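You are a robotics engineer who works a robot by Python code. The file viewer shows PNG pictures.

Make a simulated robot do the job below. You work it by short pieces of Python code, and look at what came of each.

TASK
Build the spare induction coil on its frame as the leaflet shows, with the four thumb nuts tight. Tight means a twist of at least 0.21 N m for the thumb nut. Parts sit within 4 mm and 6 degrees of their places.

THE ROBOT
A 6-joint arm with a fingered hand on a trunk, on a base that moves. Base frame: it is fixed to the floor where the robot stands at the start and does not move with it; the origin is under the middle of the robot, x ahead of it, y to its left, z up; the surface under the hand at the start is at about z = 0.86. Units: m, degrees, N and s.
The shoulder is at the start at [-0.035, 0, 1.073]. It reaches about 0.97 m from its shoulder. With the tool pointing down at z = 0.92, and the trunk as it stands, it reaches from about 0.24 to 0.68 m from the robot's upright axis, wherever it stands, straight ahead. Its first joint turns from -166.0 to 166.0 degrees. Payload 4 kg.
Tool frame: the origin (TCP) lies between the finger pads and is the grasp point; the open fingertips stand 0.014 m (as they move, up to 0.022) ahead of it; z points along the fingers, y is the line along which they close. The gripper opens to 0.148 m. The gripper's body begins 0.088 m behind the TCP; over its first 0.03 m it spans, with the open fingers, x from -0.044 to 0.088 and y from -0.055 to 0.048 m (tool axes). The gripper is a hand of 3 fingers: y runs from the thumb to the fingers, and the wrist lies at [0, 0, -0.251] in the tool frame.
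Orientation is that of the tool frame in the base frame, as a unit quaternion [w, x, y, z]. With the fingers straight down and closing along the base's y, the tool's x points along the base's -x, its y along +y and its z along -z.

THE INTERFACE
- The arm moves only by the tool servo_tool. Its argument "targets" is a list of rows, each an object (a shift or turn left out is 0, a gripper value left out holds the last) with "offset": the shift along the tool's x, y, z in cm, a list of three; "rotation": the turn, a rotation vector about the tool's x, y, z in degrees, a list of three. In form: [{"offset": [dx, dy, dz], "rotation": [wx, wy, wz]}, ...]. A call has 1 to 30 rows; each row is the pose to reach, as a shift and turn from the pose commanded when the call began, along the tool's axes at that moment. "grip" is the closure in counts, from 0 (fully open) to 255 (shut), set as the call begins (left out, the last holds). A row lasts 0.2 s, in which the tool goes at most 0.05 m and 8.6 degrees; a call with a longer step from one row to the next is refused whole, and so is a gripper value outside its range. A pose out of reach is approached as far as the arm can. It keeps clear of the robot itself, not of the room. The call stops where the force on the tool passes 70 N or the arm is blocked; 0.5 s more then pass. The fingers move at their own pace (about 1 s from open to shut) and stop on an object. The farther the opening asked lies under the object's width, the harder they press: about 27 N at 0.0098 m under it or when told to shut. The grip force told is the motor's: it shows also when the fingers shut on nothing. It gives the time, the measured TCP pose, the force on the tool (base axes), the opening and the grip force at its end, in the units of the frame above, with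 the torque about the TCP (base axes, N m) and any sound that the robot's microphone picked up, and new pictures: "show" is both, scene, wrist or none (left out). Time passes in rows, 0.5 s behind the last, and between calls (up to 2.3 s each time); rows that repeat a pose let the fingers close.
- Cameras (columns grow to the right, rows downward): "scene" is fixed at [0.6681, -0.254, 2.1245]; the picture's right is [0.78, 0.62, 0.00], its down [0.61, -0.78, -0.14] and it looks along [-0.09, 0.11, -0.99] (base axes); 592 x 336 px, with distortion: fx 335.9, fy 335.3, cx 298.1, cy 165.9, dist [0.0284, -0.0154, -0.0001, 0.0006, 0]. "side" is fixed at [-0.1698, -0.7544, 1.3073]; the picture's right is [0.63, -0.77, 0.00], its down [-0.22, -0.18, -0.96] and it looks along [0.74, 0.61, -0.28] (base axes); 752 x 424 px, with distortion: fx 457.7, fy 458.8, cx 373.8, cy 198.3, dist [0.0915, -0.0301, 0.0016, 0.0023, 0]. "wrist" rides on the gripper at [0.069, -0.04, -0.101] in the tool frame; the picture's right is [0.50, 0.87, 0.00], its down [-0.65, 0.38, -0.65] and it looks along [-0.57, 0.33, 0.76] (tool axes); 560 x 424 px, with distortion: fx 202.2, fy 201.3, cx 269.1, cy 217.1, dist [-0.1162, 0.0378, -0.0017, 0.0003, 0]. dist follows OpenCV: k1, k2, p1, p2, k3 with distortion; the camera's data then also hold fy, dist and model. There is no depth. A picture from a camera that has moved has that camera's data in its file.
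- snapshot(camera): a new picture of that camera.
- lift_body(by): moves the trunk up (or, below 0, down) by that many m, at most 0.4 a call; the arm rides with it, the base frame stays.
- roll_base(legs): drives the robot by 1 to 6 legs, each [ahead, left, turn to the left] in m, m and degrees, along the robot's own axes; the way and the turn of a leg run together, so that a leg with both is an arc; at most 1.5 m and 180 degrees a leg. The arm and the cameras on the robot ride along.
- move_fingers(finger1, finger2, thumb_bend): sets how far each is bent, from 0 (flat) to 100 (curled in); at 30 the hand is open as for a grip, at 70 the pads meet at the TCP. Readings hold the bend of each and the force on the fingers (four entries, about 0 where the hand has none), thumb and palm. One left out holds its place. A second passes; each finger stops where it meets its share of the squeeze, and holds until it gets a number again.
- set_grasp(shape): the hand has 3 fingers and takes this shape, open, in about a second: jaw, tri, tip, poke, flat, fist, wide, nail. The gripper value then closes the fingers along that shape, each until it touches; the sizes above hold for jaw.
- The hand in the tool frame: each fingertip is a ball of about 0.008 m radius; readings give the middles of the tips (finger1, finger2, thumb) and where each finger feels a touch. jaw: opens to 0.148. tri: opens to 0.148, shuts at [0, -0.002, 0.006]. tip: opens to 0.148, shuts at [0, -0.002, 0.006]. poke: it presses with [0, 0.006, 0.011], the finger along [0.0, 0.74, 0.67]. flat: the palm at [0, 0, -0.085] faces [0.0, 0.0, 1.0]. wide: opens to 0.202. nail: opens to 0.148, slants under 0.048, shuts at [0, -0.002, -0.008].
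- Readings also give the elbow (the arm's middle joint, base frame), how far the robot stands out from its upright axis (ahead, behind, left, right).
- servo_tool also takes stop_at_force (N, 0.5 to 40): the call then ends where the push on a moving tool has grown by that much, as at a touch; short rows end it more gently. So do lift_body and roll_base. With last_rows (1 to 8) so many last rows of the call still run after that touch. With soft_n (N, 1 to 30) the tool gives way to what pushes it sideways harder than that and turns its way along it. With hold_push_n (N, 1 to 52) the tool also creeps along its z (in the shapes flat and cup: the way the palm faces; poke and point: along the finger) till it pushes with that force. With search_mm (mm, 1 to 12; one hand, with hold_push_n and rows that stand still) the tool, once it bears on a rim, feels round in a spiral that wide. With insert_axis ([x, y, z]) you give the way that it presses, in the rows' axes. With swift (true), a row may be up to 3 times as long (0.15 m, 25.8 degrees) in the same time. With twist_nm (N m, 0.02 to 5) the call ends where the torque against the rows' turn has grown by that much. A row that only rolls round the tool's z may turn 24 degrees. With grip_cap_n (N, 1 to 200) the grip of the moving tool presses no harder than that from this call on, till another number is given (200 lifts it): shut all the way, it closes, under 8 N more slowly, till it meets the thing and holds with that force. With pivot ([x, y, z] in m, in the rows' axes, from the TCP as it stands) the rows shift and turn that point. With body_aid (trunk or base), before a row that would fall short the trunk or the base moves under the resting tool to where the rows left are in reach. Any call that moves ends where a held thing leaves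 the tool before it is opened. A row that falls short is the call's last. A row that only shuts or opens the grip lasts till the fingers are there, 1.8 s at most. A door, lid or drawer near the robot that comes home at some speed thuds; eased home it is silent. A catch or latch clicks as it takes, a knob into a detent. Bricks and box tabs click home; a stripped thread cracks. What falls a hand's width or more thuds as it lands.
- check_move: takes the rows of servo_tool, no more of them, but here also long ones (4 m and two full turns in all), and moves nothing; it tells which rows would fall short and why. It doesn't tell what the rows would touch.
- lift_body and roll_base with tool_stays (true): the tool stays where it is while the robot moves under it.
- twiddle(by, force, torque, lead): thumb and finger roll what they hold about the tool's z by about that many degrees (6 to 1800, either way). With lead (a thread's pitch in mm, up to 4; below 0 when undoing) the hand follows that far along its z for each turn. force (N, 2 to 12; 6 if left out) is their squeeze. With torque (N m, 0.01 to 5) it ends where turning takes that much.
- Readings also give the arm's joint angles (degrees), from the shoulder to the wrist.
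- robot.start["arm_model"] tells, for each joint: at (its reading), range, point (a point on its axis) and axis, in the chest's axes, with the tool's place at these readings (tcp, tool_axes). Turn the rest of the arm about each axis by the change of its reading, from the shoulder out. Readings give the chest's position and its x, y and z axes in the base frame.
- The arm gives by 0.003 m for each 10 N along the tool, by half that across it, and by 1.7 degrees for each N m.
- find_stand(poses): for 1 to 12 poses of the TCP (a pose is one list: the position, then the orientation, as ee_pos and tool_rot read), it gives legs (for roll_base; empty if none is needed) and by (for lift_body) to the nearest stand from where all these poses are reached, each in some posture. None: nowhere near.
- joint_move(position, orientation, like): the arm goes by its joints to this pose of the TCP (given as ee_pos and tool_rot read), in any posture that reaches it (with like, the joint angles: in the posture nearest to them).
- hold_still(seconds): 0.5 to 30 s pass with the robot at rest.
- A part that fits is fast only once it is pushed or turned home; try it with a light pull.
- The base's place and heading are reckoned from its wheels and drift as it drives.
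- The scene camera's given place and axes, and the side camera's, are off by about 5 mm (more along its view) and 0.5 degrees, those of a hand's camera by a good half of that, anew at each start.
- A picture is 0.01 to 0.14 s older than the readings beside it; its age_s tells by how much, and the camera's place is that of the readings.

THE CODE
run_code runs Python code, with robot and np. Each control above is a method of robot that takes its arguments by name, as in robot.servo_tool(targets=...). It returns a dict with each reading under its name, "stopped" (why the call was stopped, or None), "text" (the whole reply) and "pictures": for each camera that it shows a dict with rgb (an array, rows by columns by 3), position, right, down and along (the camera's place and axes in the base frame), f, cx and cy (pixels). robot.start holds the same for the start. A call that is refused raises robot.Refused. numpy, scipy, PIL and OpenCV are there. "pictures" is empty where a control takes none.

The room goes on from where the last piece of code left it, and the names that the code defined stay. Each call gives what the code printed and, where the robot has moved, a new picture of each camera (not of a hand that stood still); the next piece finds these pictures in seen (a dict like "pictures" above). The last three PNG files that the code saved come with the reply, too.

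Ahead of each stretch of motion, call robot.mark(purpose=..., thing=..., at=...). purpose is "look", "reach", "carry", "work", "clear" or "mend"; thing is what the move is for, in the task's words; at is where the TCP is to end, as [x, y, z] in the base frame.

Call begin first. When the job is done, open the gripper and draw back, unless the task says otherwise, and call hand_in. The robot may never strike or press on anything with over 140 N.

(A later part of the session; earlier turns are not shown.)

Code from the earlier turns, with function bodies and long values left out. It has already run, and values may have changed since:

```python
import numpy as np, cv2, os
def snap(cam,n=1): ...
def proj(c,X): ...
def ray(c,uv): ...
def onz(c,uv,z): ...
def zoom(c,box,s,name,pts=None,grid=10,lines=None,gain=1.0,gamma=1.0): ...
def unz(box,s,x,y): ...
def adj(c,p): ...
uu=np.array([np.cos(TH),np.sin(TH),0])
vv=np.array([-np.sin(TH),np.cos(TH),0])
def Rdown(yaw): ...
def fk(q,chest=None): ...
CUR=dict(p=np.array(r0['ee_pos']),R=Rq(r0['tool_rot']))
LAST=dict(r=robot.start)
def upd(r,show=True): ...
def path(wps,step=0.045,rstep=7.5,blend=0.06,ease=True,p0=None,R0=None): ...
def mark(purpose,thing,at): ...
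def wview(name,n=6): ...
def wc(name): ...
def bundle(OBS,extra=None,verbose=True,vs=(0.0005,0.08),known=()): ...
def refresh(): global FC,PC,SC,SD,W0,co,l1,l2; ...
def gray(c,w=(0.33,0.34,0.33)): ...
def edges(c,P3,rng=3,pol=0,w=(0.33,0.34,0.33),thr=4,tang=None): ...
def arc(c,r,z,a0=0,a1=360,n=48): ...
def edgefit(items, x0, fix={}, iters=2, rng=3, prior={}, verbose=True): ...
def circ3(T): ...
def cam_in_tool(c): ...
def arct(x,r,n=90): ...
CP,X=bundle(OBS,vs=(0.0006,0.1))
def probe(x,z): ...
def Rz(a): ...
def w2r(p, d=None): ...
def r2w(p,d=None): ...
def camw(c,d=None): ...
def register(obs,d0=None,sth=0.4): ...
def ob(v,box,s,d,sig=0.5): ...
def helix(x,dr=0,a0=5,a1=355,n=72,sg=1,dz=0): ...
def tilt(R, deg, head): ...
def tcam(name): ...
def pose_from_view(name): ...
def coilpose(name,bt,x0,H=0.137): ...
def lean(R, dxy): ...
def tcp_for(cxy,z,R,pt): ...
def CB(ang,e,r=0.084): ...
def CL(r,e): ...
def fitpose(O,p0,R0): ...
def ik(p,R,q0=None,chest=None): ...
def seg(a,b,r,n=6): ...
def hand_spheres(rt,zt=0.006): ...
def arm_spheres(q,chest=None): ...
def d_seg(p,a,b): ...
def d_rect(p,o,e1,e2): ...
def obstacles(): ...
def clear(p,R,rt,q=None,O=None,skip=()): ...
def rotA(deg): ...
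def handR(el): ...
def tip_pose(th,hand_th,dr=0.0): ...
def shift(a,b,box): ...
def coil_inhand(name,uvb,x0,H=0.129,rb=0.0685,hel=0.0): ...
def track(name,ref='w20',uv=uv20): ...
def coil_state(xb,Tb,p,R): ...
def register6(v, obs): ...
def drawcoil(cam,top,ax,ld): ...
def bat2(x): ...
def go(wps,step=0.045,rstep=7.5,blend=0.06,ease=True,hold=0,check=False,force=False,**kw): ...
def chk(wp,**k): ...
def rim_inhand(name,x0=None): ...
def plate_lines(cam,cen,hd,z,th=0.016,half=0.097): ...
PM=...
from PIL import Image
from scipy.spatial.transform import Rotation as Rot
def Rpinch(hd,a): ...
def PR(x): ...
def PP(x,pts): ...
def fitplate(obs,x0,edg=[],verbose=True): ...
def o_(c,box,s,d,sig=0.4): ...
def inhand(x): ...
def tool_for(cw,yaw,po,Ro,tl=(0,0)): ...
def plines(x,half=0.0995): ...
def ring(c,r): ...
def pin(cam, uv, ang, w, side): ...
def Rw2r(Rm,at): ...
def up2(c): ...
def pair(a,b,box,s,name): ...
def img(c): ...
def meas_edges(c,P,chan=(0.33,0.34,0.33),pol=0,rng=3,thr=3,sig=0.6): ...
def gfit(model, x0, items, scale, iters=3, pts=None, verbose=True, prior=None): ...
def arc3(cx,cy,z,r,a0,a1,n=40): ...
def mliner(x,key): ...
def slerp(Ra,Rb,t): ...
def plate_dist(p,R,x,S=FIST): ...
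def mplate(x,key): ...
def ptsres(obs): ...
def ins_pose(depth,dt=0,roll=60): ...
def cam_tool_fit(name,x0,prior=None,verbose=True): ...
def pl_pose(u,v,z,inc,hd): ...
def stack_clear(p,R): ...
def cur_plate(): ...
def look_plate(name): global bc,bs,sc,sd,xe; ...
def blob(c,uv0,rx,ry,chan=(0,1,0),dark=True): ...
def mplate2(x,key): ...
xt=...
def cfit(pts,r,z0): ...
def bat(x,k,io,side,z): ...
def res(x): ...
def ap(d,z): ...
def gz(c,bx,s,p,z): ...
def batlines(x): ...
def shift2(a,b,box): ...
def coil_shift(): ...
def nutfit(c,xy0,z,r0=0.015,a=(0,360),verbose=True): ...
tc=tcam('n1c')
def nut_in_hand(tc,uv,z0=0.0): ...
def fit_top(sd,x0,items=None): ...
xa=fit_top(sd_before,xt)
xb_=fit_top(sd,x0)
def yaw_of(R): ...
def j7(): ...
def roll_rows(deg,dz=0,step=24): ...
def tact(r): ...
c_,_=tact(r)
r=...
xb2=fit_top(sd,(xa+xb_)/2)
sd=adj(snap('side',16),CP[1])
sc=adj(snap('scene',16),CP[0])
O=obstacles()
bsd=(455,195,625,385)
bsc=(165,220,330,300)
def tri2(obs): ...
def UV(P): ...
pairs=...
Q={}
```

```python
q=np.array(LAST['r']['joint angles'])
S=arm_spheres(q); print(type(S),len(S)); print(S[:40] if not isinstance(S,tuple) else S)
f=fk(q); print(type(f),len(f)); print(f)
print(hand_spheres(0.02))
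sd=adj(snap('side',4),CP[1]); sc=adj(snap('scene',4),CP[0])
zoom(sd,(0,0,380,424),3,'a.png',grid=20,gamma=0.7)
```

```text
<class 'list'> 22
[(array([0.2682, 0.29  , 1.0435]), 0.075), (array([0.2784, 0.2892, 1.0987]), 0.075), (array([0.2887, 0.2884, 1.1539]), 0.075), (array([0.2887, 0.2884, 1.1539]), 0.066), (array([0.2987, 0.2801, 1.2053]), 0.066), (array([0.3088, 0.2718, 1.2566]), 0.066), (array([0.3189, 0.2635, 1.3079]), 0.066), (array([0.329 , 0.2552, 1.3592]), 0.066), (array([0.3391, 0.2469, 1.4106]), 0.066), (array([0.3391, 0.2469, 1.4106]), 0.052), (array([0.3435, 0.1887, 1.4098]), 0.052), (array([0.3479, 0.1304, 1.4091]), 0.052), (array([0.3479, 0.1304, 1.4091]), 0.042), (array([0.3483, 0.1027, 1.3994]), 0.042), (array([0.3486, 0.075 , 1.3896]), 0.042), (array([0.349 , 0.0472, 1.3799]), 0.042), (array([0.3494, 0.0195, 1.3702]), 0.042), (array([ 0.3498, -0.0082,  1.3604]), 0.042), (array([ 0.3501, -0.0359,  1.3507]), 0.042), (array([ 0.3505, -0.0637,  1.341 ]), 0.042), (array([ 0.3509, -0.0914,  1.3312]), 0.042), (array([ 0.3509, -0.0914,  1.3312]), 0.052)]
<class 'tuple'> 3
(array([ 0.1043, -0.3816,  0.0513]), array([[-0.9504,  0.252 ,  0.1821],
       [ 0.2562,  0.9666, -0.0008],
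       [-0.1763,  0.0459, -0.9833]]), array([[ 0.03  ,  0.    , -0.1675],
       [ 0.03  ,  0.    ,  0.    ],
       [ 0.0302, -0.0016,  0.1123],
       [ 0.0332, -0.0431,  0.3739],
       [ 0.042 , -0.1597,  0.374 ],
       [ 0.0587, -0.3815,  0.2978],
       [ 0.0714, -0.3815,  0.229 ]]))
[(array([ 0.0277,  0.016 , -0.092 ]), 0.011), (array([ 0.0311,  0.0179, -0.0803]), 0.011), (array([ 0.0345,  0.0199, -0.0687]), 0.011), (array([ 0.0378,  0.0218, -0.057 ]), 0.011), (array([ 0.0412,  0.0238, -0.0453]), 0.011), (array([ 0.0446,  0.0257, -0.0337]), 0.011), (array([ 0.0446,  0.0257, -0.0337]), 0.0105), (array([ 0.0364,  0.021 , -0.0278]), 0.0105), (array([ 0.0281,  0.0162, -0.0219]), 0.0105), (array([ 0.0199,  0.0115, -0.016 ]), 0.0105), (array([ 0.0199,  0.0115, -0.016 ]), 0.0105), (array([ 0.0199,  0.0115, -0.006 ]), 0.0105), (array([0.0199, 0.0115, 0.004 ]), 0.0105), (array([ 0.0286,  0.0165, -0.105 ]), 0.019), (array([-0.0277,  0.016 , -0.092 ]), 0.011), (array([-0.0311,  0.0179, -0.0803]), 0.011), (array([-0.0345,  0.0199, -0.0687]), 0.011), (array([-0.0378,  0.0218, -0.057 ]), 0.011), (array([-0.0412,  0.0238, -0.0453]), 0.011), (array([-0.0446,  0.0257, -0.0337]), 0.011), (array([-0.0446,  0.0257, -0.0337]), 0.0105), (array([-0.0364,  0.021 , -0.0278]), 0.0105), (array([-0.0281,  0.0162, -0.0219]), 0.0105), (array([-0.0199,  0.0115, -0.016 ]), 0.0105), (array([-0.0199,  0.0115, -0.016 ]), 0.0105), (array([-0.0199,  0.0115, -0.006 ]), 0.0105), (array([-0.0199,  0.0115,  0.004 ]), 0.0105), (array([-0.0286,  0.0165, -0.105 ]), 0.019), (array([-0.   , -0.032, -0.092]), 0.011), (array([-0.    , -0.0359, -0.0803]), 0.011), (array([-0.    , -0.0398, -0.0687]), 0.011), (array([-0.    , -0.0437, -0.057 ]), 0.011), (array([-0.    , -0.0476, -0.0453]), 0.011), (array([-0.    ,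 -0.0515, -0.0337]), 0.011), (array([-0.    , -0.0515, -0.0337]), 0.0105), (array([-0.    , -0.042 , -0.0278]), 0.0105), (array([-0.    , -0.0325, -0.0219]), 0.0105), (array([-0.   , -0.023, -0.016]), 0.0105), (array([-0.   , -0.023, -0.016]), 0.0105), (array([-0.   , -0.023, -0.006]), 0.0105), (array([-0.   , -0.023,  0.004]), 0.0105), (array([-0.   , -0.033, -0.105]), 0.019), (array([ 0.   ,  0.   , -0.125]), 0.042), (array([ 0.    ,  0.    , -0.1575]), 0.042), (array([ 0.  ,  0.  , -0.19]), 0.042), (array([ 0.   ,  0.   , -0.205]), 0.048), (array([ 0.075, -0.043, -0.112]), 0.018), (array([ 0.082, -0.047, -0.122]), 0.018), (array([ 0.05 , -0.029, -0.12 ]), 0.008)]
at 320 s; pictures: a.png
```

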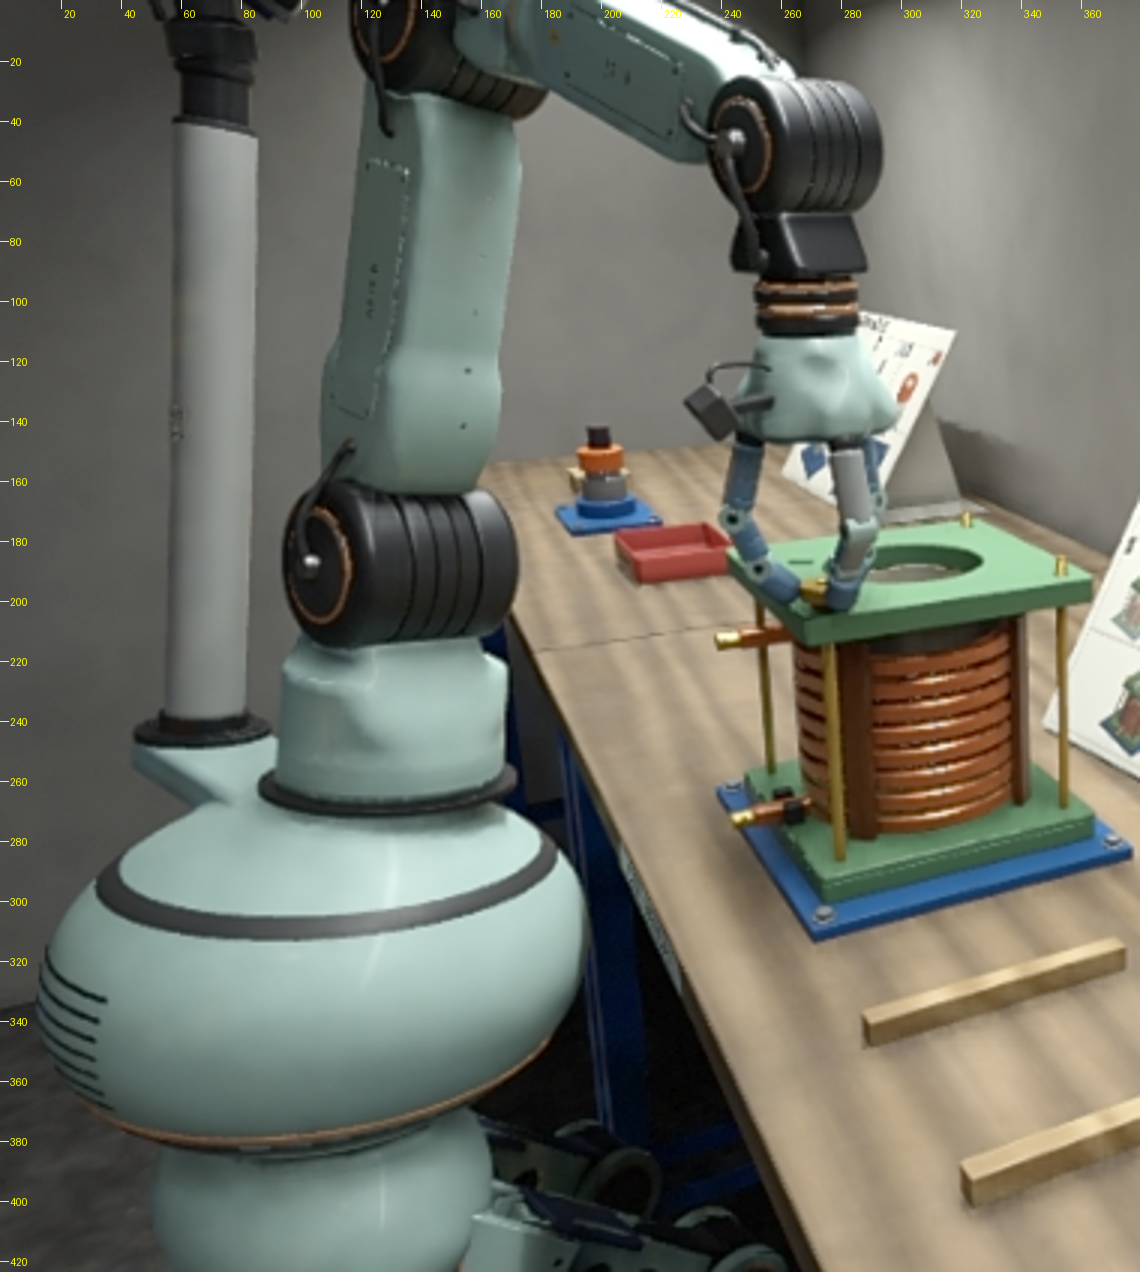

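```python
AM=robot.start['arm_model']
AT=np.array(AM['at']); PTS=np.array(AM['point']); AXS=np.array(AM['axis'],float); TCP0=np.array(AM['tcp']); TAX=np.array(AM['tool_axes']).T
RNG=np.array(AM['range'])
def rotm(ax,a):
    x,y,z=ax; c_,s_=np.cos(a),np.sin(a); C=1-c_
    return np.array([[c_+x*x*C,x*y*C-z*s_,x*z*C+y*s_],[y*x*C+z*s_,c_+y*y*C,y*z*C-x*s_],[z*x*C-y*s_,z*y*C+x*s_,c_+z*z*C]])
AXN=[a/np.linalg.norm(a) if np.linalg.norm(a)>0 else a for a in AXS]
def FK(q,ch):
    R=ch[1].copy(); t=ch[0].copy(); pts=[];axs=[]
    for i in range(7):
        pts.append(R@PTS[i]+t); axs.append(R@AXN[i])
        if i==2: continue
        M=rotm(AXN[i],np.radians(q[i]-AT[i])); t=t+R@(PTS[i]-M@PTS[i]); R=R@M
    return R@TCP0+t,R@TAX,np.array(pts),np.array(axs)
def chest_now():
    r=LAST['r']; return (np.array(r['chest position']),np.array(r['chest axes']).T)
q=np.array(LAST['r']['joint angles']); p,R,pts,axs=FK(q,chest_now()); print(p,CUR['p'],np.degrees(np.linalg.norm(Rot.from_matrix(R.T@CUR['R']).as_rotvec())))
IDX=[0,1,3,4,5,6]
def IK(p,R,ch,q0):
    q=np.array(q0,float)
    for it in range(40):
        P,Rq,pts,axs=FK(q,ch)
        e=np.concatenate([p-P,0.2*Rot.from_matrix(R@Rq.T).as_rotvec()])
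        if np.abs(e).max()<1e-5: break
        J=np.array([np.concatenate([np.cross(axs[i],P-pts[i]),0.2*axs[i]]) for i in IDX]).T
        dq=np.linalg.solve(J.T@J+1e-5*np.eye(6),J.T@e); dq*=min(1,0.4/np.abs(dq).max())
        q[IDX]+=np.degrees(dq); q[3]=max(q[3],2)
    return q,np.linalg.norm(e)
U3=np.array([*uu[:2],0]); V3=np.array([*vv[:2],0]); Z3=np.array([0,0,1.]); BUV=np.column_stack([U3,V3,Z3])
def W(u,v,z): return BUV@np.array([u,v,z])
def stand_chest(u,v,dz=0,hd=0.2):
    Rh=Rot.from_euler('z',hd,degrees=True).as_matrix()
    return (W(u,v,0)+Rh@np.array([-0.066,0.003,1.0492+dz]),Rh@Rot.from_euler('y',-10.4,degrees=True).as_matrix().T.T if False else Rh@np.array([[0.9835,0,-0.1807],[0,1,0],[0.1807,0,0.9835]]).T)
print(stand_chest(0.174,0.373),chest_now())
def d_box(P,lo,hi):
    d=np.maximum(np.array(lo)-P,P-np.array(hi)); return np.linalg.norm(np.maximum(d,0),axis=1)+np.minimum(d.max(1),0)
def d_seg(P,a,b):
    t=np.clip((P-a)@(b-a)/((b-a)@(b-a)),0,1); return np.linalg.norm(P-a-t[:,None]*(b-a),axis=1)
def d_poly(P,V):
    V=np.array(V,float); n=np.cross(V[1]-V[0],V[2]-V[0]); n/=np.linalg.norm(n); ins=np.ones(len(P),bool); de=np.full(len(P),9.)
    for i in range(len(V)):
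        a,b=V[i],V[(i+1)%len(V)]; ins&=(np.cross(b-a,P-a)@n)>=0; de=np.minimum(de,d_seg(P,a,b))
    return np.where(ins,np.abs((P-V[0])@n),de)
LEAF=[(0.657,-0.1705,0.862),(0.8074,-0.151,1.1255),(0.753,0.269,1.1255),(0.605,0.248,0.862)]
STRUT=[(0.645,-0.09,0.862),(0.823,-0.067,0.862),(0.775,-0.073,1.09)]
PROBES=[True,True]
def obst(Pw):
    P=Pw@BUV
    D={'leaf':d_poly(P,LEAF)-0.002,'strut':d_poly(P,STRUT)-0.002,'sheet':d_poly(P,[(0.657,-0.17,0.863),(0.847,-0.146,0.863),(0.795,0.27,0.863),(0.605,0.248,0.863)]),
       'rack':np.minimum(np.minimum(d_box(P,(0.652,-0.391,1.042),(0.719,-0.252,1.058)),d_box(P,(0.675,-0.345,0.86),(0.697,-0.298,1.05))),d_box(P,(0.655,-0.395,0.86),(0.725,-0.248,0.872))),
       'wall':0.949-P[:,0],'table':np.where(P[:,0]>0.24,P[:,2]-0.861,1),'asm':d_box(P,(0.334,0.019,0.86),(0.539,0.223,1.079))}
    for i,v_ in enumerate((-0.2805,-0.3615)):
        if PROBES[i]: D['probe%d'%i]=np.minimum(d_box(P,(0.6516,v_-0.009,1.058),(0.689,v_+0.009,1.082)),d_seg(P,np.array([0.643,v_,0.887]),np.array([0.643,v_,1.072]))-0.004)
    return D
def finger_sph(ang,pts):
    e=np.array([np.cos(np.radians(ang)),np.sin(np.radians(ang)),0]); o=[]
    pts=[(0.037,-0.094)]+pts
    for (a,b) in zip(pts[:-1],pts[1:]):
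        for t in np.linspace(0,1,4): o.append((e*(a[0]+t*(b[0]-a[0]))+[0,0,a[1]+t*(b[1]-a[1])],0.0098))
    o[-1]=(o[-1][0],0.008); o[-2]=(o[-2][0],0.0085)
    return o
def fpts(r): return [(np.interp(r,[0.009,0.033,0.054,0.082],[0.047,0.061,0.069,0.075]),np.interp(r,[0.009,0.033,0.082],[-0.039,-0.043,-0.052])),(np.interp(r,[0.009,0.033,0.082],[0.031,0.048,0.083]),np.interp(r,[0.009,0.033,0.082],[-0.008,-0.014,-0.021])),(r,0.006)]
CURL=[(0.017,-0.04),(-0.012,-0.027),(-0.032,-0.034)]
BODY=[(np.array([0.03*np.cos(a),0.03*np.sin(a),-0.104]),0.022) for a in np.radians(np.arange(30,390,60))]+[(np.array([0,0,-0.125]),0.038),(np.array([0,0,-0.155]),0.032),(np.array([0,0,-0.175]),0.032),(np.array([0,0,-0.20]),0.044),(np.array([0.075,-0.043,-0.112]),0.019),(np.array([0.082,-0.047,-0.122]),0.016),(np.array([0.05,-0.029,-0.12]),0.008)]
def hand_model(r,thumb=None):
    S=finger_sph(30,fpts(r))+finger_sph(150,fpts(r))+finger_sph(-90,thumb or fpts(r))+BODY
    return np.array([s[0] for s in S]),np.array([s[1] for s in S])
def arm_model(q,ch):
    P,R,pts,axs=FK(q,ch); C=[];Rr=[]
    for t in np.linspace(0,1,12): C.append(pts[4]+t*(pts[5]-pts[4])); Rr.append(0.04)
    for t in np.linspace(0,1,3): C.append(pts[3]+t*(pts[4]-pts[3])); Rr.append(0.052)
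    for t in np.linspace(0,1,7): C.append(pts[1]+t*(pts[3]-pts[1])); Rr.append(0.066)
    a=axs[5]; e1=np.cross(a,[0,0,1.]); e1/=np.linalg.norm(e1); e2=np.cross(a,e1)
    for s_ in (-0.033,0,0.033):
        for th in np.radians(np.arange(0,360,45)): C.append(pts[5]+s_*a+0.027*(np.cos(th)*e1+np.sin(th)*e2)); Rr.append(0.015)
    for s_ in (-0.048,0.048): C.append(pts[5]+s_*a); Rr.append(0.01)
    return np.array(C),np.array(Rr)
def clr(p,R,ch,q0,HM,skip=('table',),full=False):
    q,e=IK(p,R,ch,q0); C,Rr=arm_model(q,ch); Hc=HM[0]@R.T+p
    Da=obst(C); Dh=obst(Hc)
    out={'a_'+k:(v-Rr).min() for k,v in Da.items()}; out.update({'h_'+k:(v-HM[1]).min() for k,v in Dh.items() if k not in skip})
    return q,e,out
def showclr(o,th=0.03): return {k:round(float(v),3) for k,v in o.items() if v<th}
C,Rr=arm_model(q,chest_now())
def circs(cam,C,Rr): 
    o=[]
    for c_,r_ in zip(C,Rr):
        c_=r2w(c_); d=c_-cam['position']; d/=np.linalg.norm(d); e1=np.cross(d,cam['down']); e1/=np.linalg.norm(e1); e2=np.cross(d,e1); t=np.linspace(0,6.3,24)[:,None]
        o.append(proj(cam,c_+r_*(np.cos(t)*e1+np.sin(t)*e2)))
    return o
HM=hand_model(0.02)
zoom(sd,(100,0,330,220),5,'a.png',grid=20,gamma=0.7,lines=circs(sd,C[[0,3,6,9,11]+list(range(22,48))],Rr[[0,3,6,9,11]+list(range(22,48))])+circs(sd,HM[0]@CUR['R'].T+CUR['p'],HM[1]))
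zoom(sc,(200,40,330,170),8,'b.png',grid=20,gamma=0.7,lines=circs(sc,C[22:],Rr[22:]))
```

```text
[ 0.3512 -0.0915  1.0805] [ 0.3498 -0.0925  1.0802] 0.06165470582744383
(array([0.2326, 0.286 , 1.0492]), array([[ 0.9835, -0.0035,  0.1807],
       [ 0.0034,  1.    ,  0.0006],
       [-0.1807,  0.    ,  0.9835]])) (array([0.2387, 0.2899, 1.0489]), array([[ 0.9835, -0.0017,  0.1808],
       [ 0.0017,  1.    ,  0.0003],
       [-0.1808,  0.    ,  0.9835]]))
at 320 s; pictures: a.png, b.png
```

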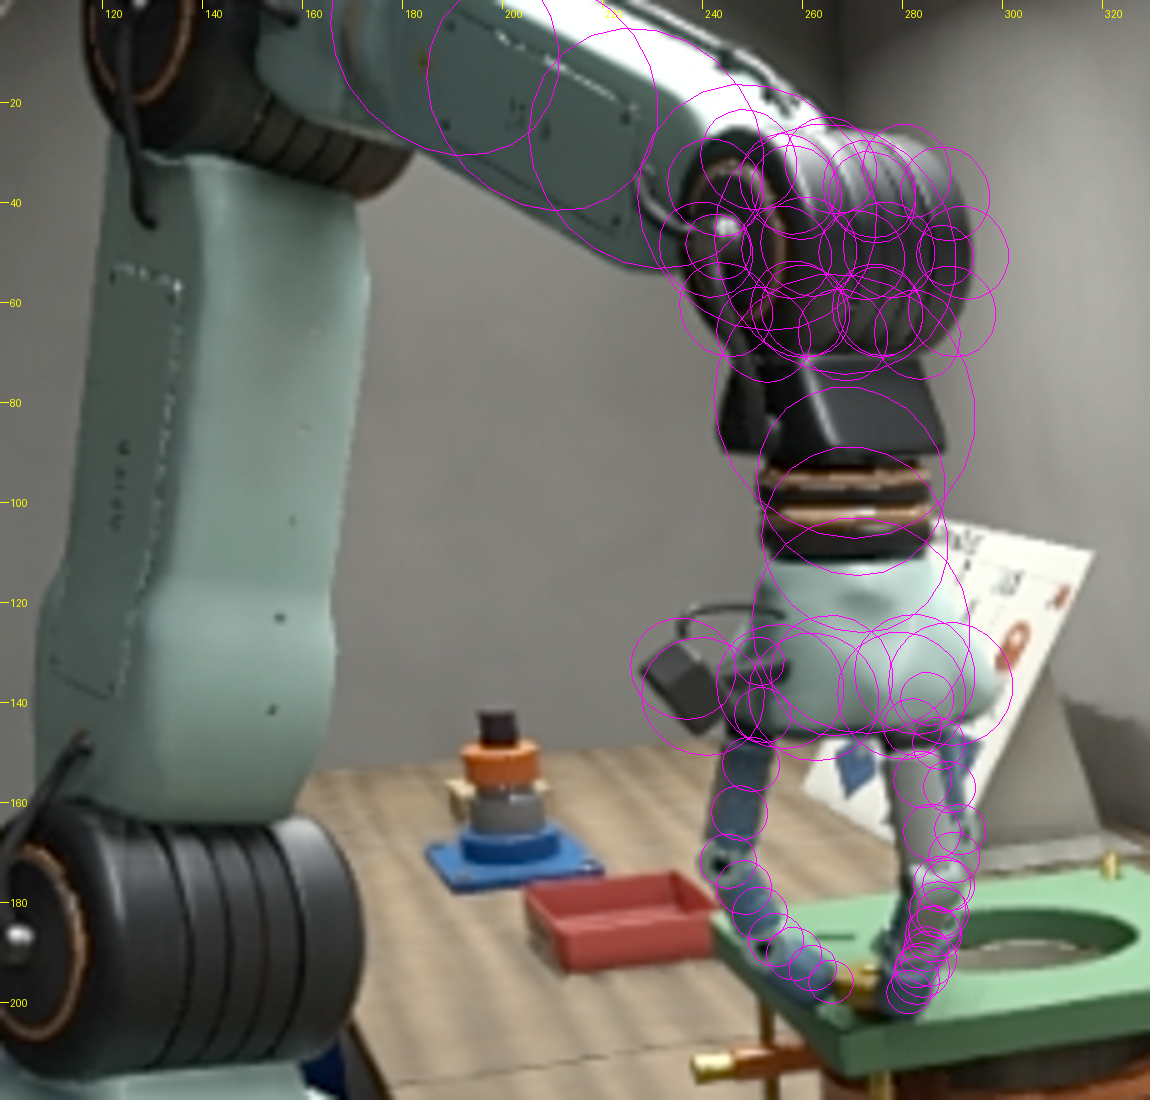

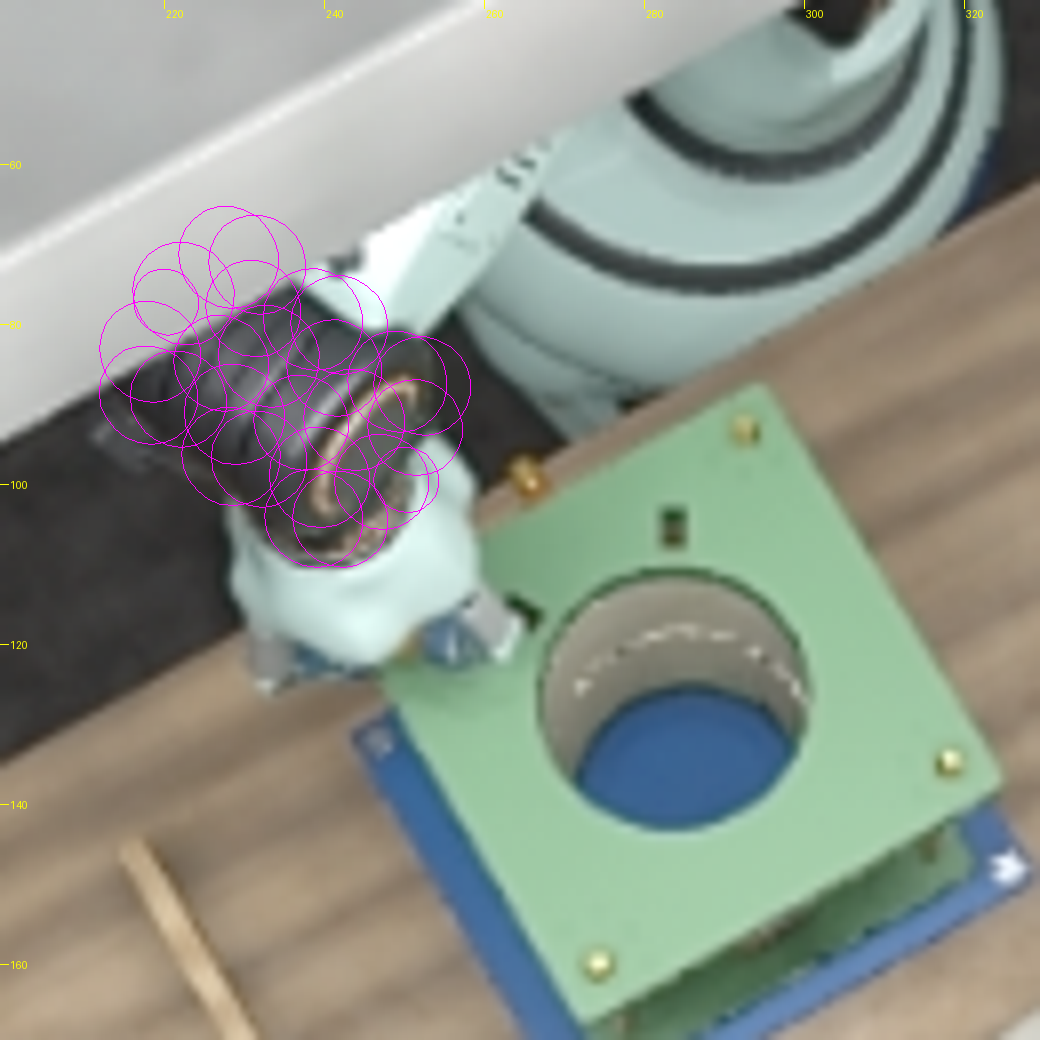

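```python
N4=np.array([0.8976,-0.0372])
def Rhook(t,psi):
    # psi: heading in uv (deg) that the hand points to; t: lean from vertical
    h=W(np.cos(np.radians(psi)),np.sin(np.radians(psi)),0); t=np.radians(t)
    z=np.sin(t)*h-np.cos(t)*Z3; y=np.cos(t)*h+np.sin(t)*Z3
    return np.column_stack([np.cross(y,z),y,z]),h
RH=0.021
HK=hand_model(RH,CURL)
def hook_pose(nuv,t,psi,back=0.025,zc=0.8705):
    R,h=Rhook(t,psi); m=W(nuv[0],nuv[1],zc)+back*h
    return m-R@np.array([0,RH/2,0.006]),R
res=[]
for dz in (0,0.06,0.12):
  for sv in (-0.30,-0.22,-0.14,-0.06):
    ch=stand_chest(0.185,sv,dz); best=None
    for t in range(35,76,4):
        for psi in range(56,100,3):
            p,R=hook_pose(N4,t,psi)
            if np.linalg.norm(p-0.251*R[:,2]-ch[0]-ch[1]@PTS[1])>0.716: continue
            q,e,o=clr(p,R,ch,[25,65,0,30,60,70,-100],HK)
            if e>1e-3: continue
            m=min(o.values())
            if best is None or m>best[0]: best=(round(m,3),t,psi,np.round(q),showclr(o,m+0.012))
    print(dz,sv,best)
```

```text
0 -0.3 (np.float64(-0.0), 51, 65, array([ 13.,  56.,   0.,  52.,  65.,  48., -96.]), {'a_leaf': 0.011, 'a_rack': 0.002, 'h_strut': 0.004, 'h_wall': -0.0})
0 -0.22 (np.float64(0.001), 55, 65, array([  20.,   56.,    0.,   57.,   72.,   53., -108.]), {'a_leaf': 0.011, 'a_rack': 0.004, 'h_strut': 0.005, 'h_sheet': 0.012, 'h_wall': 0.001})
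0 -0.14 (np.float64(0.002), 59, 65, array([  28.,   58.,    0.,   57.,   76.,   61., -114.]), {'a_leaf': 0.01, 'a_rack': 0.007, 'h_strut': 0.006, 'h_sheet': 0.003, 'h_wall': 0.002})
0 -0.06 (np.float64(0.001), 59, 65, array([  34.,   61.,    0.,   52.,   73.,   67., -114.]), {'a_leaf': 0.001, 'h_strut': 0.006, 'h_sheet': 0.003, 'h_wall': 0.002})
0.06 -0.3 (np.float64(-0.0), 51, 65, array([  12.,   63.,    0.,   50.,   68.,   46., -101.]), {'a_leaf': 0.011, 'a_rack': 0.007, 'h_strut': 0.004, 'h_wall': -0.0})
0.06 -0.22 (np.float64(0.001), 55, 65, array([  20.,   62.,    0.,   55.,   75.,   52., -112.]), {'a_leaf': 0.011, 'a_rack': 0.006, 'h_strut': 0.005, 'h_sheet': 0.012, 'h_wall': 0.001})
0.06 -0.14 (np.float64(0.002), 59, 65, array([  27.,   64.,    0.,   54.,   78.,   60., -118.]), {'a_leaf': 0.011, 'a_rack': 0.007, 'h_strut': 0.006, 'h_sheet': 0.003, 'h_wall': 0.002})
0.06 -0.06 (np.float64(0.002), 59, 65, array([  34.,   67.,    0.,   48.,   75.,   66., -117.]), {'a_leaf': 0.002, 'h_strut': 0.006, 'h_sheet': 0.003, 'h_wall': 0.002})
0.12 -0.3 (np.float64(-0.0), 51, 65, array([  12.,   70.,    0.,   45.,   70.,   45., -104.]), {'a_leaf': 0.011, 'a_rack': 0.009, 'h_strut': 0.004, 'h_wall': -0.0})
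0.12 -0.22 (np.float64(0.001), 55, 65, array([  19.,   69.,    0.,   50.,   77.,   51., -115.]), {'a_leaf': 0.012, 'a_rack': 0.008, 'h_strut': 0.005, 'h_sheet': 0.012, 'h_wall': 0.001})
0.12 -0.14 (np.float64(0.002), 59, 65, array([  27.,   72.,    0.,   49.,   80.,   59., -120.]), {'a_leaf': 0.011, 'a_rack': 0.007, 'h_strut': 0.006, 'h_sheet': 0.003, 'h_wall': 0.002})
0.12 -0.06 (np.float64(0.002), 59, 65, array([  33.,   75.,    0.,   42.,   75.,   65., -118.]), {'a_leaf': 0.003, 'h_strut': 0.006, 'h_sheet': 0.003, 'h_wall': 0.002})
at 320 s; pictures: none, as the robot has not moved
```

```python
print(pin(tc,(258,255),-90,0.009,1),pin(tc,(297,228),-90,0.009,1))
def line_sph(a,b,n,r0,r1): return [(np.array(a)+t*(np.array(b)-np.array(a)),r0+t*(r1-r0)) for t in np.linspace(0,1,n)]
S=line_sph((0.032,0.0185,-0.094),(0.0135,0.0129,0.0149),12,0.0105,0.008)+line_sph((-0.032,0.0185,-0.094),(-0.0179,0.0106,0.014),12,0.0105,0.008)+finger_sph(-90,[(0.012,-0.045),(-0.008,-0.021),(-0.030,-0.007)])+BODY
HF=(np.array([s[0] for s in S]),np.array([s[1] for s in S]))
FM=np.array([-0.0022,0.0118,0.0145])
def flat_pose(nuv,t,psi,back=0.028,zc=0.871):
    R,h=Rhook(t,psi); m=W(nuv[0],nuv[1],zc)+back*h
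    return m-R@FM,R
def table_clr(p,R,HM,skipidx):
    Hc=HM[0]@R.T+p; d=Hc[:,2]-HM[1]-0.861; d[skipidx]=1; return d.min()
for dz in (0,):
  for sv in (-0.30,-0.22,-0.18,-0.14,-0.10):
    ch=stand_chest(0.185,sv,dz); L=[]
    for t in range(38,66,2):
        for psi in range(60,100,2):
            p,R=flat_pose(N4,t,psi)
            if np.linalg.norm(p-0.251*R[:,2]-ch[0]-ch[1]@PTS[1])>0.716: continue
            q,e,o=clr(p,R,ch,[25,65,0,30,60,70,-100],HF)
            o['tab']=table_clr(p,R,HF,[9,10,11,21,22,23])
            if e>1e-3: continue
            m=min(o.values()); L.append((round(m,4),t,psi,np.round(q),showclr(o,m+0.012)))
    L.sort(key=lambda a:-a[0]); print(dz,sv,L[0]); print('      ',L[1])
```

```text
[ 0.0082 -0.0491] [-0.0136 -0.0225]
0 -0.3 (np.float64(0.0099), 46, 72, array([ 13.,  60.,   0.,  41.,  53.,  57., -88.]), {'a_leaf': 0.011, 'a_rack': 0.01, 'a_probe0': 0.016, 'h_strut': 0.017, 'h_wall': 0.02})
       (np.float64(0.0091), 48, 68, array([ 13.,  57.,   0.,  48.,  58.,  51., -91.]), {'a_leaf': 0.011, 'a_rack': 0.009, 'a_probe0': 0.017, 'h_strut': 0.011, 'h_wall': 0.019})
0 -0.22 (np.float64(0.0118), 48, 76, array([ 20.,  61.,   0.,  40.,  56.,  66., -97.]), {'a_leaf': 0.012, 'a_rack': 0.013, 'h_wall': 0.02, 'tab': 0.021})
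       (np.float64(0.0115), 50, 72, array([  20.,   58.,    0.,   48.,   61.,   61., -100.]), {'a_leaf': 0.014, 'a_rack': 0.012, 'h_strut': 0.02, 'h_wall': 0.02, 'tab': 0.02})
0 -0.18 (np.float64(0.0117), 52, 70, array([  24.,   57.,    0.,   51.,   65.,   61., -105.]), {'a_leaf': 0.012, 'a_rack': 0.012, 'h_strut': 0.017, 'h_wall': 0.019, 'tab': 0.018})
       (np.float64(0.0115), 50, 76, array([  24.,   62.,    0.,   41.,   59.,   68., -101.]), {'a_leaf': 0.011, 'a_rack': 0.012, 'h_wall': 0.021, 'tab': 0.02})
0 -0.14 (np.float64(0.0111), 52, 76, array([  28.,   63.,    0.,   39.,   61.,   72., -104.]), {'a_leaf': 0.011, 'a_rack': 0.012, 'h_wall': 0.022, 'tab': 0.018})
       (np.float64(0.0106), 54, 70, array([  28.,   59.,    0.,   51.,   67.,   65., -108.]), {'a_leaf': 0.011, 'a_rack': 0.011, 'h_strut': 0.018, 'h_sheet': 0.019, 'h_wall': 0.019, 'tab': 0.016})
0 -0.1 (np.float64(0.0105), 56, 72, array([  31.,   62.,    0.,   45.,   67.,   71., -109.]), {'a_leaf': 0.011, 'a_rack': 0.011, 'h_sheet': 0.014, 'h_wall': 0.02, 'tab': 0.014})
       (np.float64(0.0096), 58, 66, array([  31.,   58.,    0.,   55.,   73.,   65., -114.]), {'a_leaf': 0.01, 'a_rack': 0.01, 'h_strut': 0.011, 'h_sheet': 0.01, 'h_wall': 0.018, 'tab': 0.012})
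at 320 s; pictures: none, as the robot has not moved
```

```python
HG=hand_model(0.029)
def Rlean(yaw,du,dv):
    # vertical hand of that yaw, with the wrist leaning by du,dv degrees toward +u,+v
    ax=np.cross(Z3,U3*du+V3*dv); return Rot.from_rotvec(np.radians(ax)).as_matrix()@Rdown(yaw)
def q_guess(p,ch,yaw):
    s=ch[0]+ch[1]@PTS[1]; j1=-np.degrees(np.arctan2(p[1]-s[1],p[0]-s[0])); j7=(-88-(yaw-90)-j1+180)%360-180
    return [j1,30,0,80,0,60,j7]
for sv in (-0.14,-0.18):
    ch=stand_chest(0.185,sv)
    for nm,nuv in (('n2',(0.7765,-0.2146)),('n3',(0.7955,-0.2995)),('n4 end',(0.86,-0.235))):
        L=[]
        for yaw in range(-180,180,15):
            for du,dv in ((0,0),(0,-3),(0,-6),(3,-3),(-4,0),(-4,-4),(3,0)):
                p=W(*nuv,0.878); R=Rlean(yaw,du,dv)
                q,e,o=clr(p,R,ch,q_guess(p,ch,yaw),HG)
                if e>1e-3: continue
                m=min(o.values()); L.append((round(m,4),yaw,du,dv,np.round(q),showclr(o,m+0.012)))
        L.sort(key=lambda a:-a[0]); print(sv,nm,L[0]); print('     upright',[l for l in L if l[2]==0 and l[3]==0][:1])
    for k in 'ABCD':
        p=X[k+'t']+[0,0,0.006]; q,e=IK(p,Rdown(0),ch,q_guess(p,ch,0)); p2=p+[0,0,0.05]; q2,e2=IK(p2,Rdown(0),ch,q)
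        print(k,np.round(q),np.round(q2),round(e,4))
```

```text
-0.14 n2 (np.float64(0.0225), -180, 0, -3, array([ 30.,  40.,   0.,  69.,   9.,  62., 146.]), {'a_leaf': 0.024, 'h_leaf': 0.023, 'h_sheet': 0.029, 'h_rack': 0.022})
     upright [(np.float64(0.0137), 105, 0, 0, array([  29.,   40.,    0.,   69.,    6.,   62., -136.]), {'a_leaf': 0.014, 'h_leaf': 0.014, 'h_sheet': 0.023, 'h_rack': 0.024})]
-0.14 n3 (np.float64(0.0399), -75, 3, -3, array([37., 50.,  0., 51.,  9., 75., 36.]), {'a_probe0': 0.044, 'h_rack': 0.04})
     upright [(np.float64(0.0351), -90, 0, 0, array([36., 47.,  0., 58.,  7., 68., 52.]), {'a_probe0': 0.045, 'h_rack': 0.035})]
-0.14 n4 end (np.float64(0.0446), -30, -4, -4, array([31., 56.,  0., 38., 10., 74., -3.]), {'a_leaf': 0.049, 'a_probe0': 0.051, 'h_leaf': 0.051, 'h_wall': 0.045})
     upright [(np.float64(0.0346), 90, 0, 0, array([  29.,   63.,    0.,   24.,    5.,   84., -119.]), {'a_leaf': 0.035, 'a_wall': 0.043, 'h_wall': 0.037})]
A [-26. -24.   0. 125.  -5.  70.  28.] [-27. -26.   0. 118.  -5.  78.  28.] 0.0
B [-44.  -3.   0. 105.  -8.  70.  46.] [-45.  -4.   0.  98.  -7.  79.  46.] 0.0
C [-25.  11.   0.  84.  -5.  76.  26.] [-25.  10.   0.  77.  -4.  83.  26.] 0.0
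D [ -6.  -4.   0. 104.  -1.  70.   7.] [-6. -6.  0. 97. -1. 78.  7.] 0.0
-0.18 n2 (np.float64(0.0225), -180, 0, -3, array([ 26.,  39.,   0.,  70.,   9.,  62., 150.]), {'a_leaf': 0.025, 'h_leaf': 0.023, 'h_sheet': 0.029, 'h_rack': 0.022})
     upright [(np.float64(0.0139), -180, 0, 0, array([ 25.,  39.,   0.,  70.,   5.,  61., 153.]), {'a_leaf': 0.014, 'h_leaf': 0.014})]
-0.18 n3 (np.float64(0.0399), -75, 3, -3, array([33., 48.,  0., 54.,  8., 73., 39.]), {'a_probe0': 0.047, 'h_rack': 0.04})
     upright [(np.float64(0.0351), -90, 0, 0, array([32., 45.,  0., 61.,  6., 66., 56.]), {'a_probe0': 0.047, 'h_rack': 0.035})]
-0.18 n4 end (np.float64(0.0446), -30, -4, -4, array([28., 54.,  0., 41., 10., 72.,  0.]), {'a_leaf': 0.05, 'a_probe0': 0.05, 'h_leaf': 0.051, 'h_wall': 0.045})
     upright [(np.float64(0.0373), -30, 0, 0, array([26., 60.,  0., 29.,  5., 82.,  4.]), {'a_leaf': 0.038, 'a_wall': 0.044, 'a_probe0': 0.047, 'h_wall': 0.037})]
A [-32. -19.   0. 121.  -6.  69.  34.] [-33. -21.   0. 114.  -6.  78.  34.] 0.0
B [-46.   3.   0.  98.  -8.  72.  49.] [-47.   2.   0.  92.  -8.  80.  48.] 0.0
C [-28.  16.   0.  77.  -5.  78.  29.] [-29.  16.   0.  69.  -5.  86.  29.] 0.0
D [-12.  -1.   0. 100.  -2.  71.  12.] [-12.  -3.   0.  93.  -2.  79.  12.] 0.0
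at 320 s; pictures: none, as the robot has not moved
```

```python
print({k:v for k,v in robot.start.items() if k in ('stands out','joint angles','elbow','ee_pos','chest position')})
p=robot.start['pictures']['side']; Image.fromarray(np.clip(255*(p['rgb']/255.)**0.5,0,255).astype(np.uint8)).resize((1504,848),Image.LANCZOS).save('a.png')
p=robot.start['pictures']['scene']; Image.fromarray(np.clip(255*(p['rgb']/255.)**0.5,0,255).astype(np.uint8)).resize((1184,672),Image.LANCZOS).save('b.png')
sd=adj(snap('side',12),CP[1]); zoom(sd,(100,230,300,424),5,'c.png',grid=20,gamma=0.45)
```

```text
{'ee_pos': [0.2899, -0.3075, 1.2768], 'joint angles': [51.7, 5.1, 0.0, 68.5, 7.7, 100.2, -139.9], 'elbow': [0.0682, -0.055, 1.4317], 'stands out': [0.372, 0.302, 0.357, 0.398], 'chest position': [-0.0637, -0.0003, 1.0775]}
at 320 s; pictures: a.png, b.png, c.png
```

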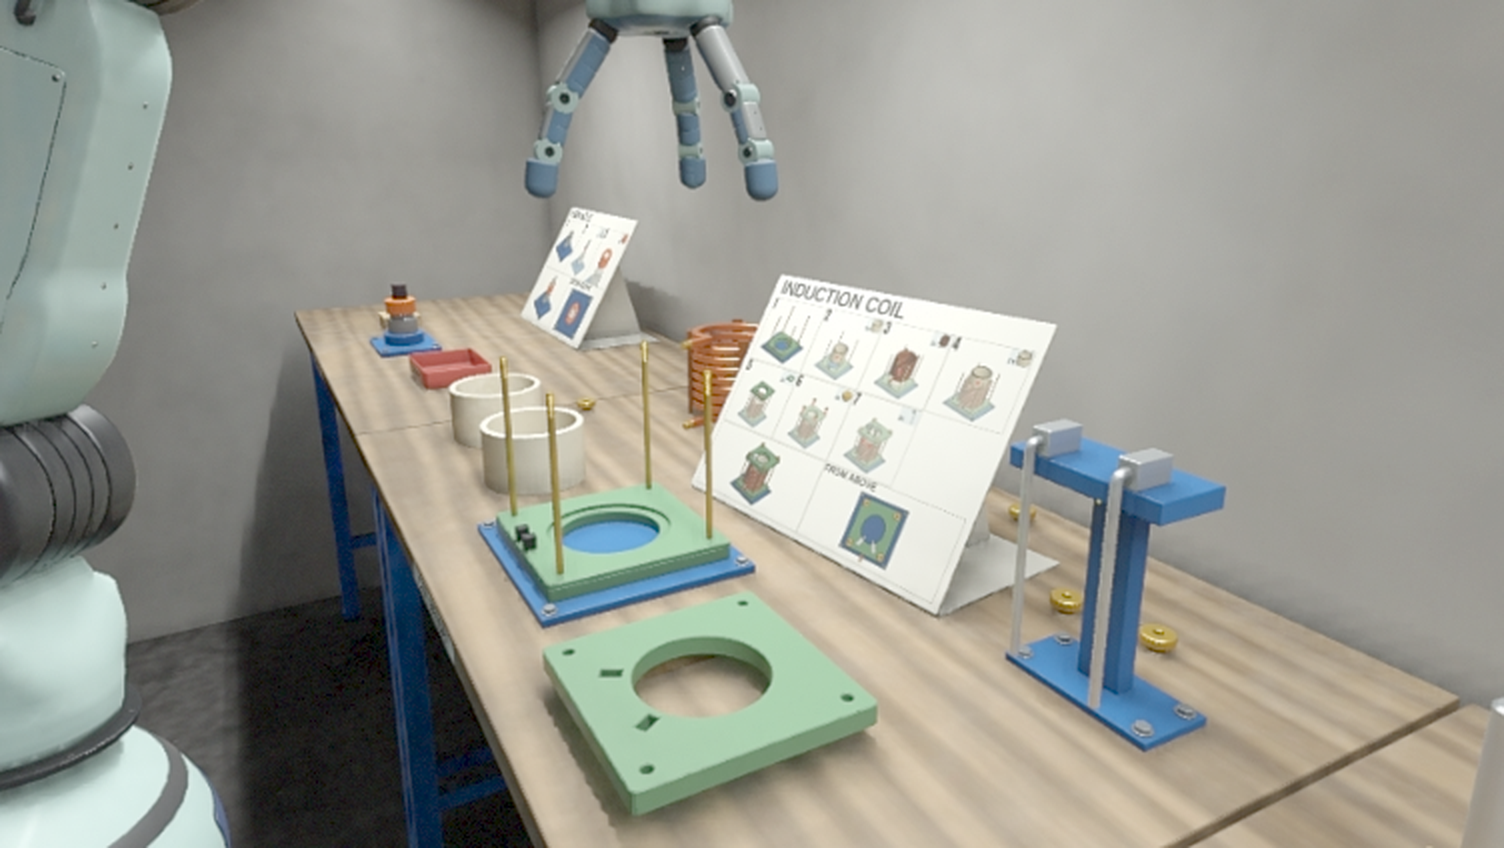

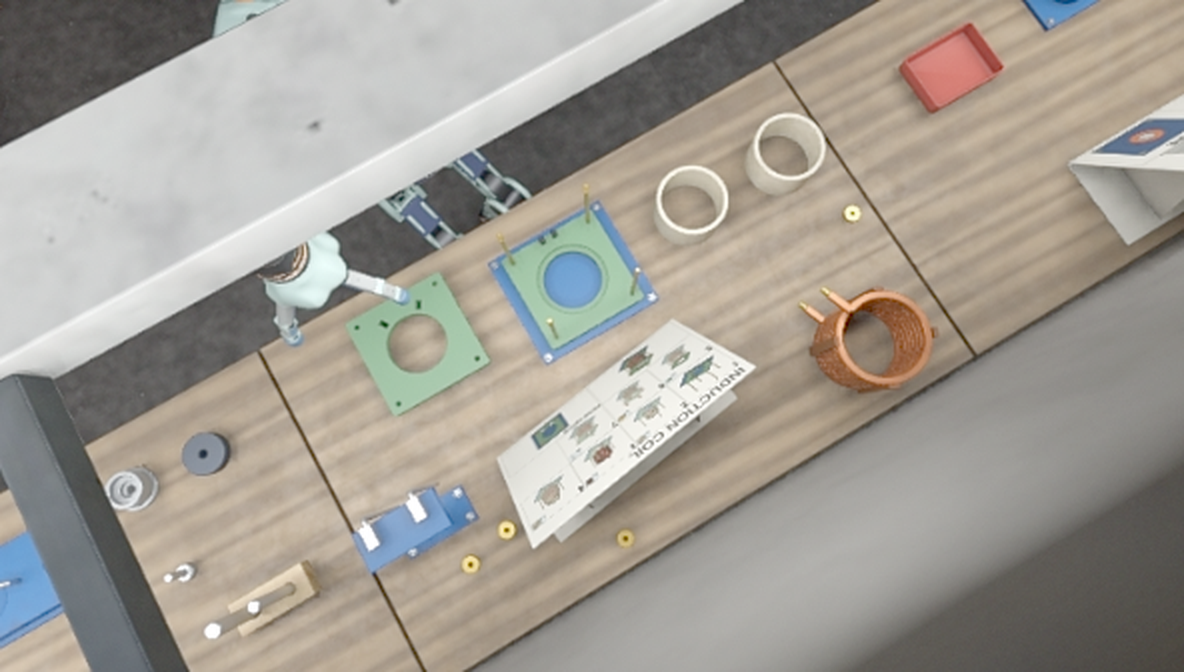

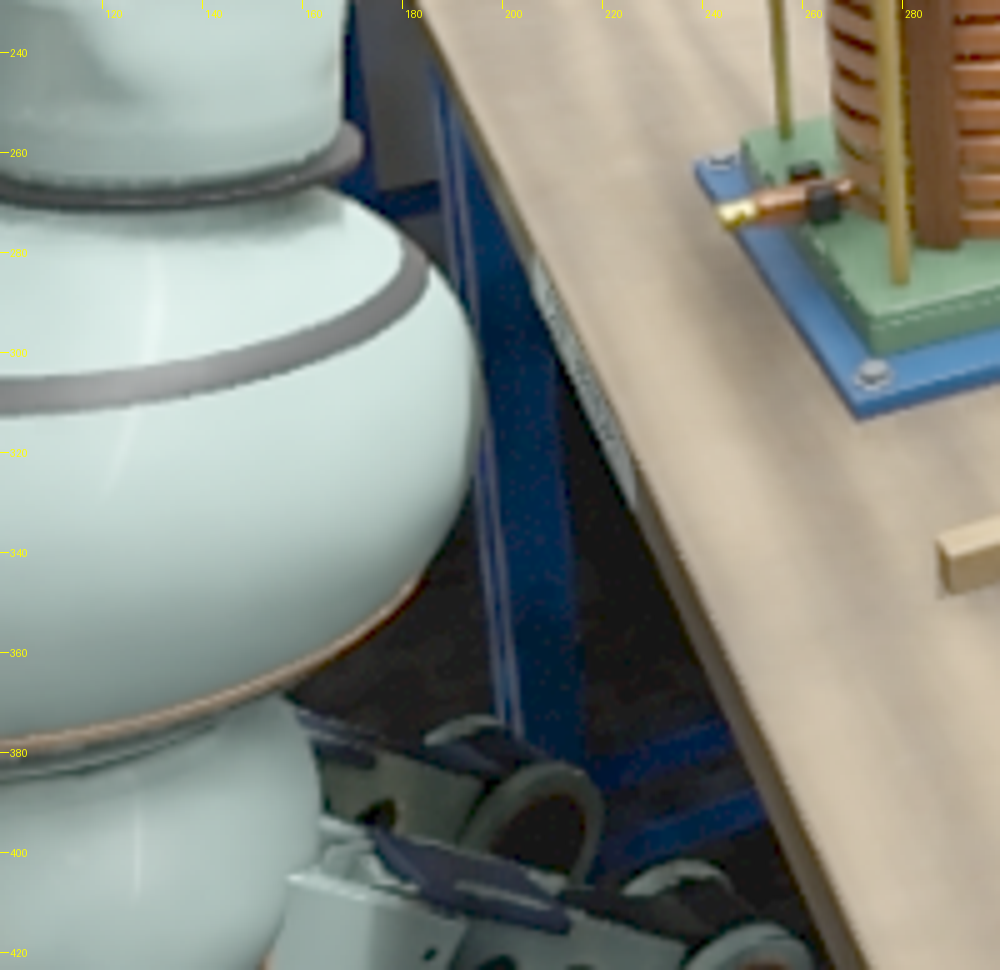

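```python
def onv(c,uv,v):
    d=np.array(ray(c,np.array(uv,float))).reshape(-1)[-3:]; o=np.array(c['position']); s=(v-o@V3)/(d@V3); return o+s*d
bx=(100,230,300,424)
for p in [(400,232),(440,275),(472,325),(486,390),(478,460),(455,530),(420,585)]:
    print(p,[UV(onv(sd,unz(bx,5,*p),v_)).tolist() for v_ in (0.30,0.36)])
for p in [(470,100),(640,470),(860,950)]: print('edge',UV(np.array(onz(sd,np.array(unz(bx,5,*p)),0.861)).reshape(-1)))
for p in [(130.5,177),(212,334),(388,32),(487,177)]: print('seam',UV(np.array(onz(sc,np.array(p,float),0.861)).reshape(-1)))
```

```text
(400, 232) [[0.2002, 0.3, 0.8405], [0.205, 0.36, 0.8145]]
(440, 275) [[0.2147, 0.3, 0.8152], [0.2202, 0.36, 0.7878]]
(472, 325) [[0.2259, 0.3, 0.7866], [0.232, 0.36, 0.7575]]
(486, 390) [[0.2289, 0.3, 0.7518], [0.2352, 0.36, 0.7209]]
(478, 460) [[0.2222, 0.3, 0.7168], [0.2281, 0.36, 0.6839]]
(455, 530) [[0.209, 0.3, 0.6837], [0.2142, 0.36, 0.6489]]
(420, 585) [[0.1914, 0.3, 0.6601], [0.1957, 0.36, 0.624]]
edge [0.2465 0.3975 0.861 ]
edge [0.2447 0.0005 0.861 ]
edge [ 0.2449 -0.2646  0.861 ]
seam [ 0.2605 -0.4589  0.861 ]
seam [ 0.9107 -0.4576  0.861 ]
seam [0.2571 0.703  0.861 ]
seam [0.9449 0.7038 0.861 ]
at 320 s; pictures: none, as the robot has not moved
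```

```python
P0=CUR['p'].copy(); y0=yaw_of(CUR['R'])
mark('clear','thumb nut',(P0+[0.01,-0.02,0.085]).tolist())
r=robot.servo_tool(targets=[{"offset":[0,0,0]}],grip=182); upd(r)
r=go([(P0+[0,0,0.03],Rdown(y0-4)),(P0+[0.01,-0.02,0.085],Rdown(y0-28))],step=0.04,blend=0.02)
d=W(0.185-0.1765,-0.125-0.3727,0); leg=Rot.from_euler('z',-0.2,degrees=True).as_matrix()@d
mark('reach','thumb nut',(CUR['p']+d).tolist())
r=robot.roll_base(legs=[[float(leg[0]),float(leg[1]),0]]); upd(r)
print(r['text'])
```

```text
t 321.2 p [0.3496, -0.0926, 1.0803] yaw 74.94 z-axis [ 0.0017 -0.0022 -1.    ] F [0.8, 0.1, 0.3] T [0.04, -0.02, 0.0] w 0.0434 gf 0.1 stop None
   q [85.7, 0.8, 0.0, 108.1, 11.1, 70.5, -164.3] bend [58.0, 59.0, 58.0] ff [0.1, 0.1, 0.0, 0.0, 0.0, 0.0]
   >> mean force: [0.61, 0.03, 0.35]
   >> joints allow a turn about the tool's z of: [330.0, 0.0]
t 322.9 p [0.361, -0.1104, 1.1659] yaw 47.55 z-axis [ 0.003  -0.0033 -1.    ] F [0.4, -0.4, 0.2] T [0.01, -0.03, 0.03] w 0.0432 gf 0.1 stop None
   q [86.8, 2.5, 0.0, 92.0, 10.6, 84.8, -135.1] bend [59.0, 59.0, 58.0] ff [0.0, 0.1, 0.1, 0.0, 0.0, 0.0]
   >> joints allow a turn about the tool's z of: [300.0, -30.0]
t 327.3 p [0.1839, -0.5792, 1.1646] yaw 47.69 z-axis [ 0.0037 -0.0014 -1.    ] F [-0.1, -0.1, 0.6] T [0.03, -0.03, 0.02] w 0.0432 gf 0.0 stop None
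   q [86.8, 2.5, 0.0, 92.0, 10.7, 84.8, -135.2] bend [59.0, 59.0, 58.0] ff [0.0, 0.1, 0.0, 0.0, 0.0, 0.0]
time: 327.3
ee_pos: [0.1839, -0.5792, 1.1646]
tool_rot: [0.002, 0.361, 0.933, 0.0]
ft_force: [-0.1, -0.1, 0.6]
torque: [0.03, -0.03, 0.02]
width: 0.0432
finger_force: 0.0
shape: tip
bend: [59.0, 59.0, 58.0]
finger forces: [0.0, 0.1, 0.0, 0.0, 0.0, 0.0]
fingertips: [[0.0252, 0.0142, 0.0054], [-0.0247, 0.0153, 0.0059], [0.0003, -0.0286, 0.0064]]
joint angles: [86.8, 2.5, 0.0, 92.0, 10.7, 84.8, -135.2]
elbow: [0.1585, -0.231, 1.4094]
trunk travel left (down, up): [-0.195, 0.122]
robot x, y, heading: [0.1284, -0.1781, -0.1]
stands out: [0.26, 0.31, 0.357, 0.461]
chest position: [0.0605, -0.1782, 1.0487]
chest axes: [[0.9836, 0.0017, -0.1804], [-0.0016, 1.0, 0.0005], [0.1804, -0.0002, 0.9836]]
at 327 s; pictures: scene, wrist, side
```

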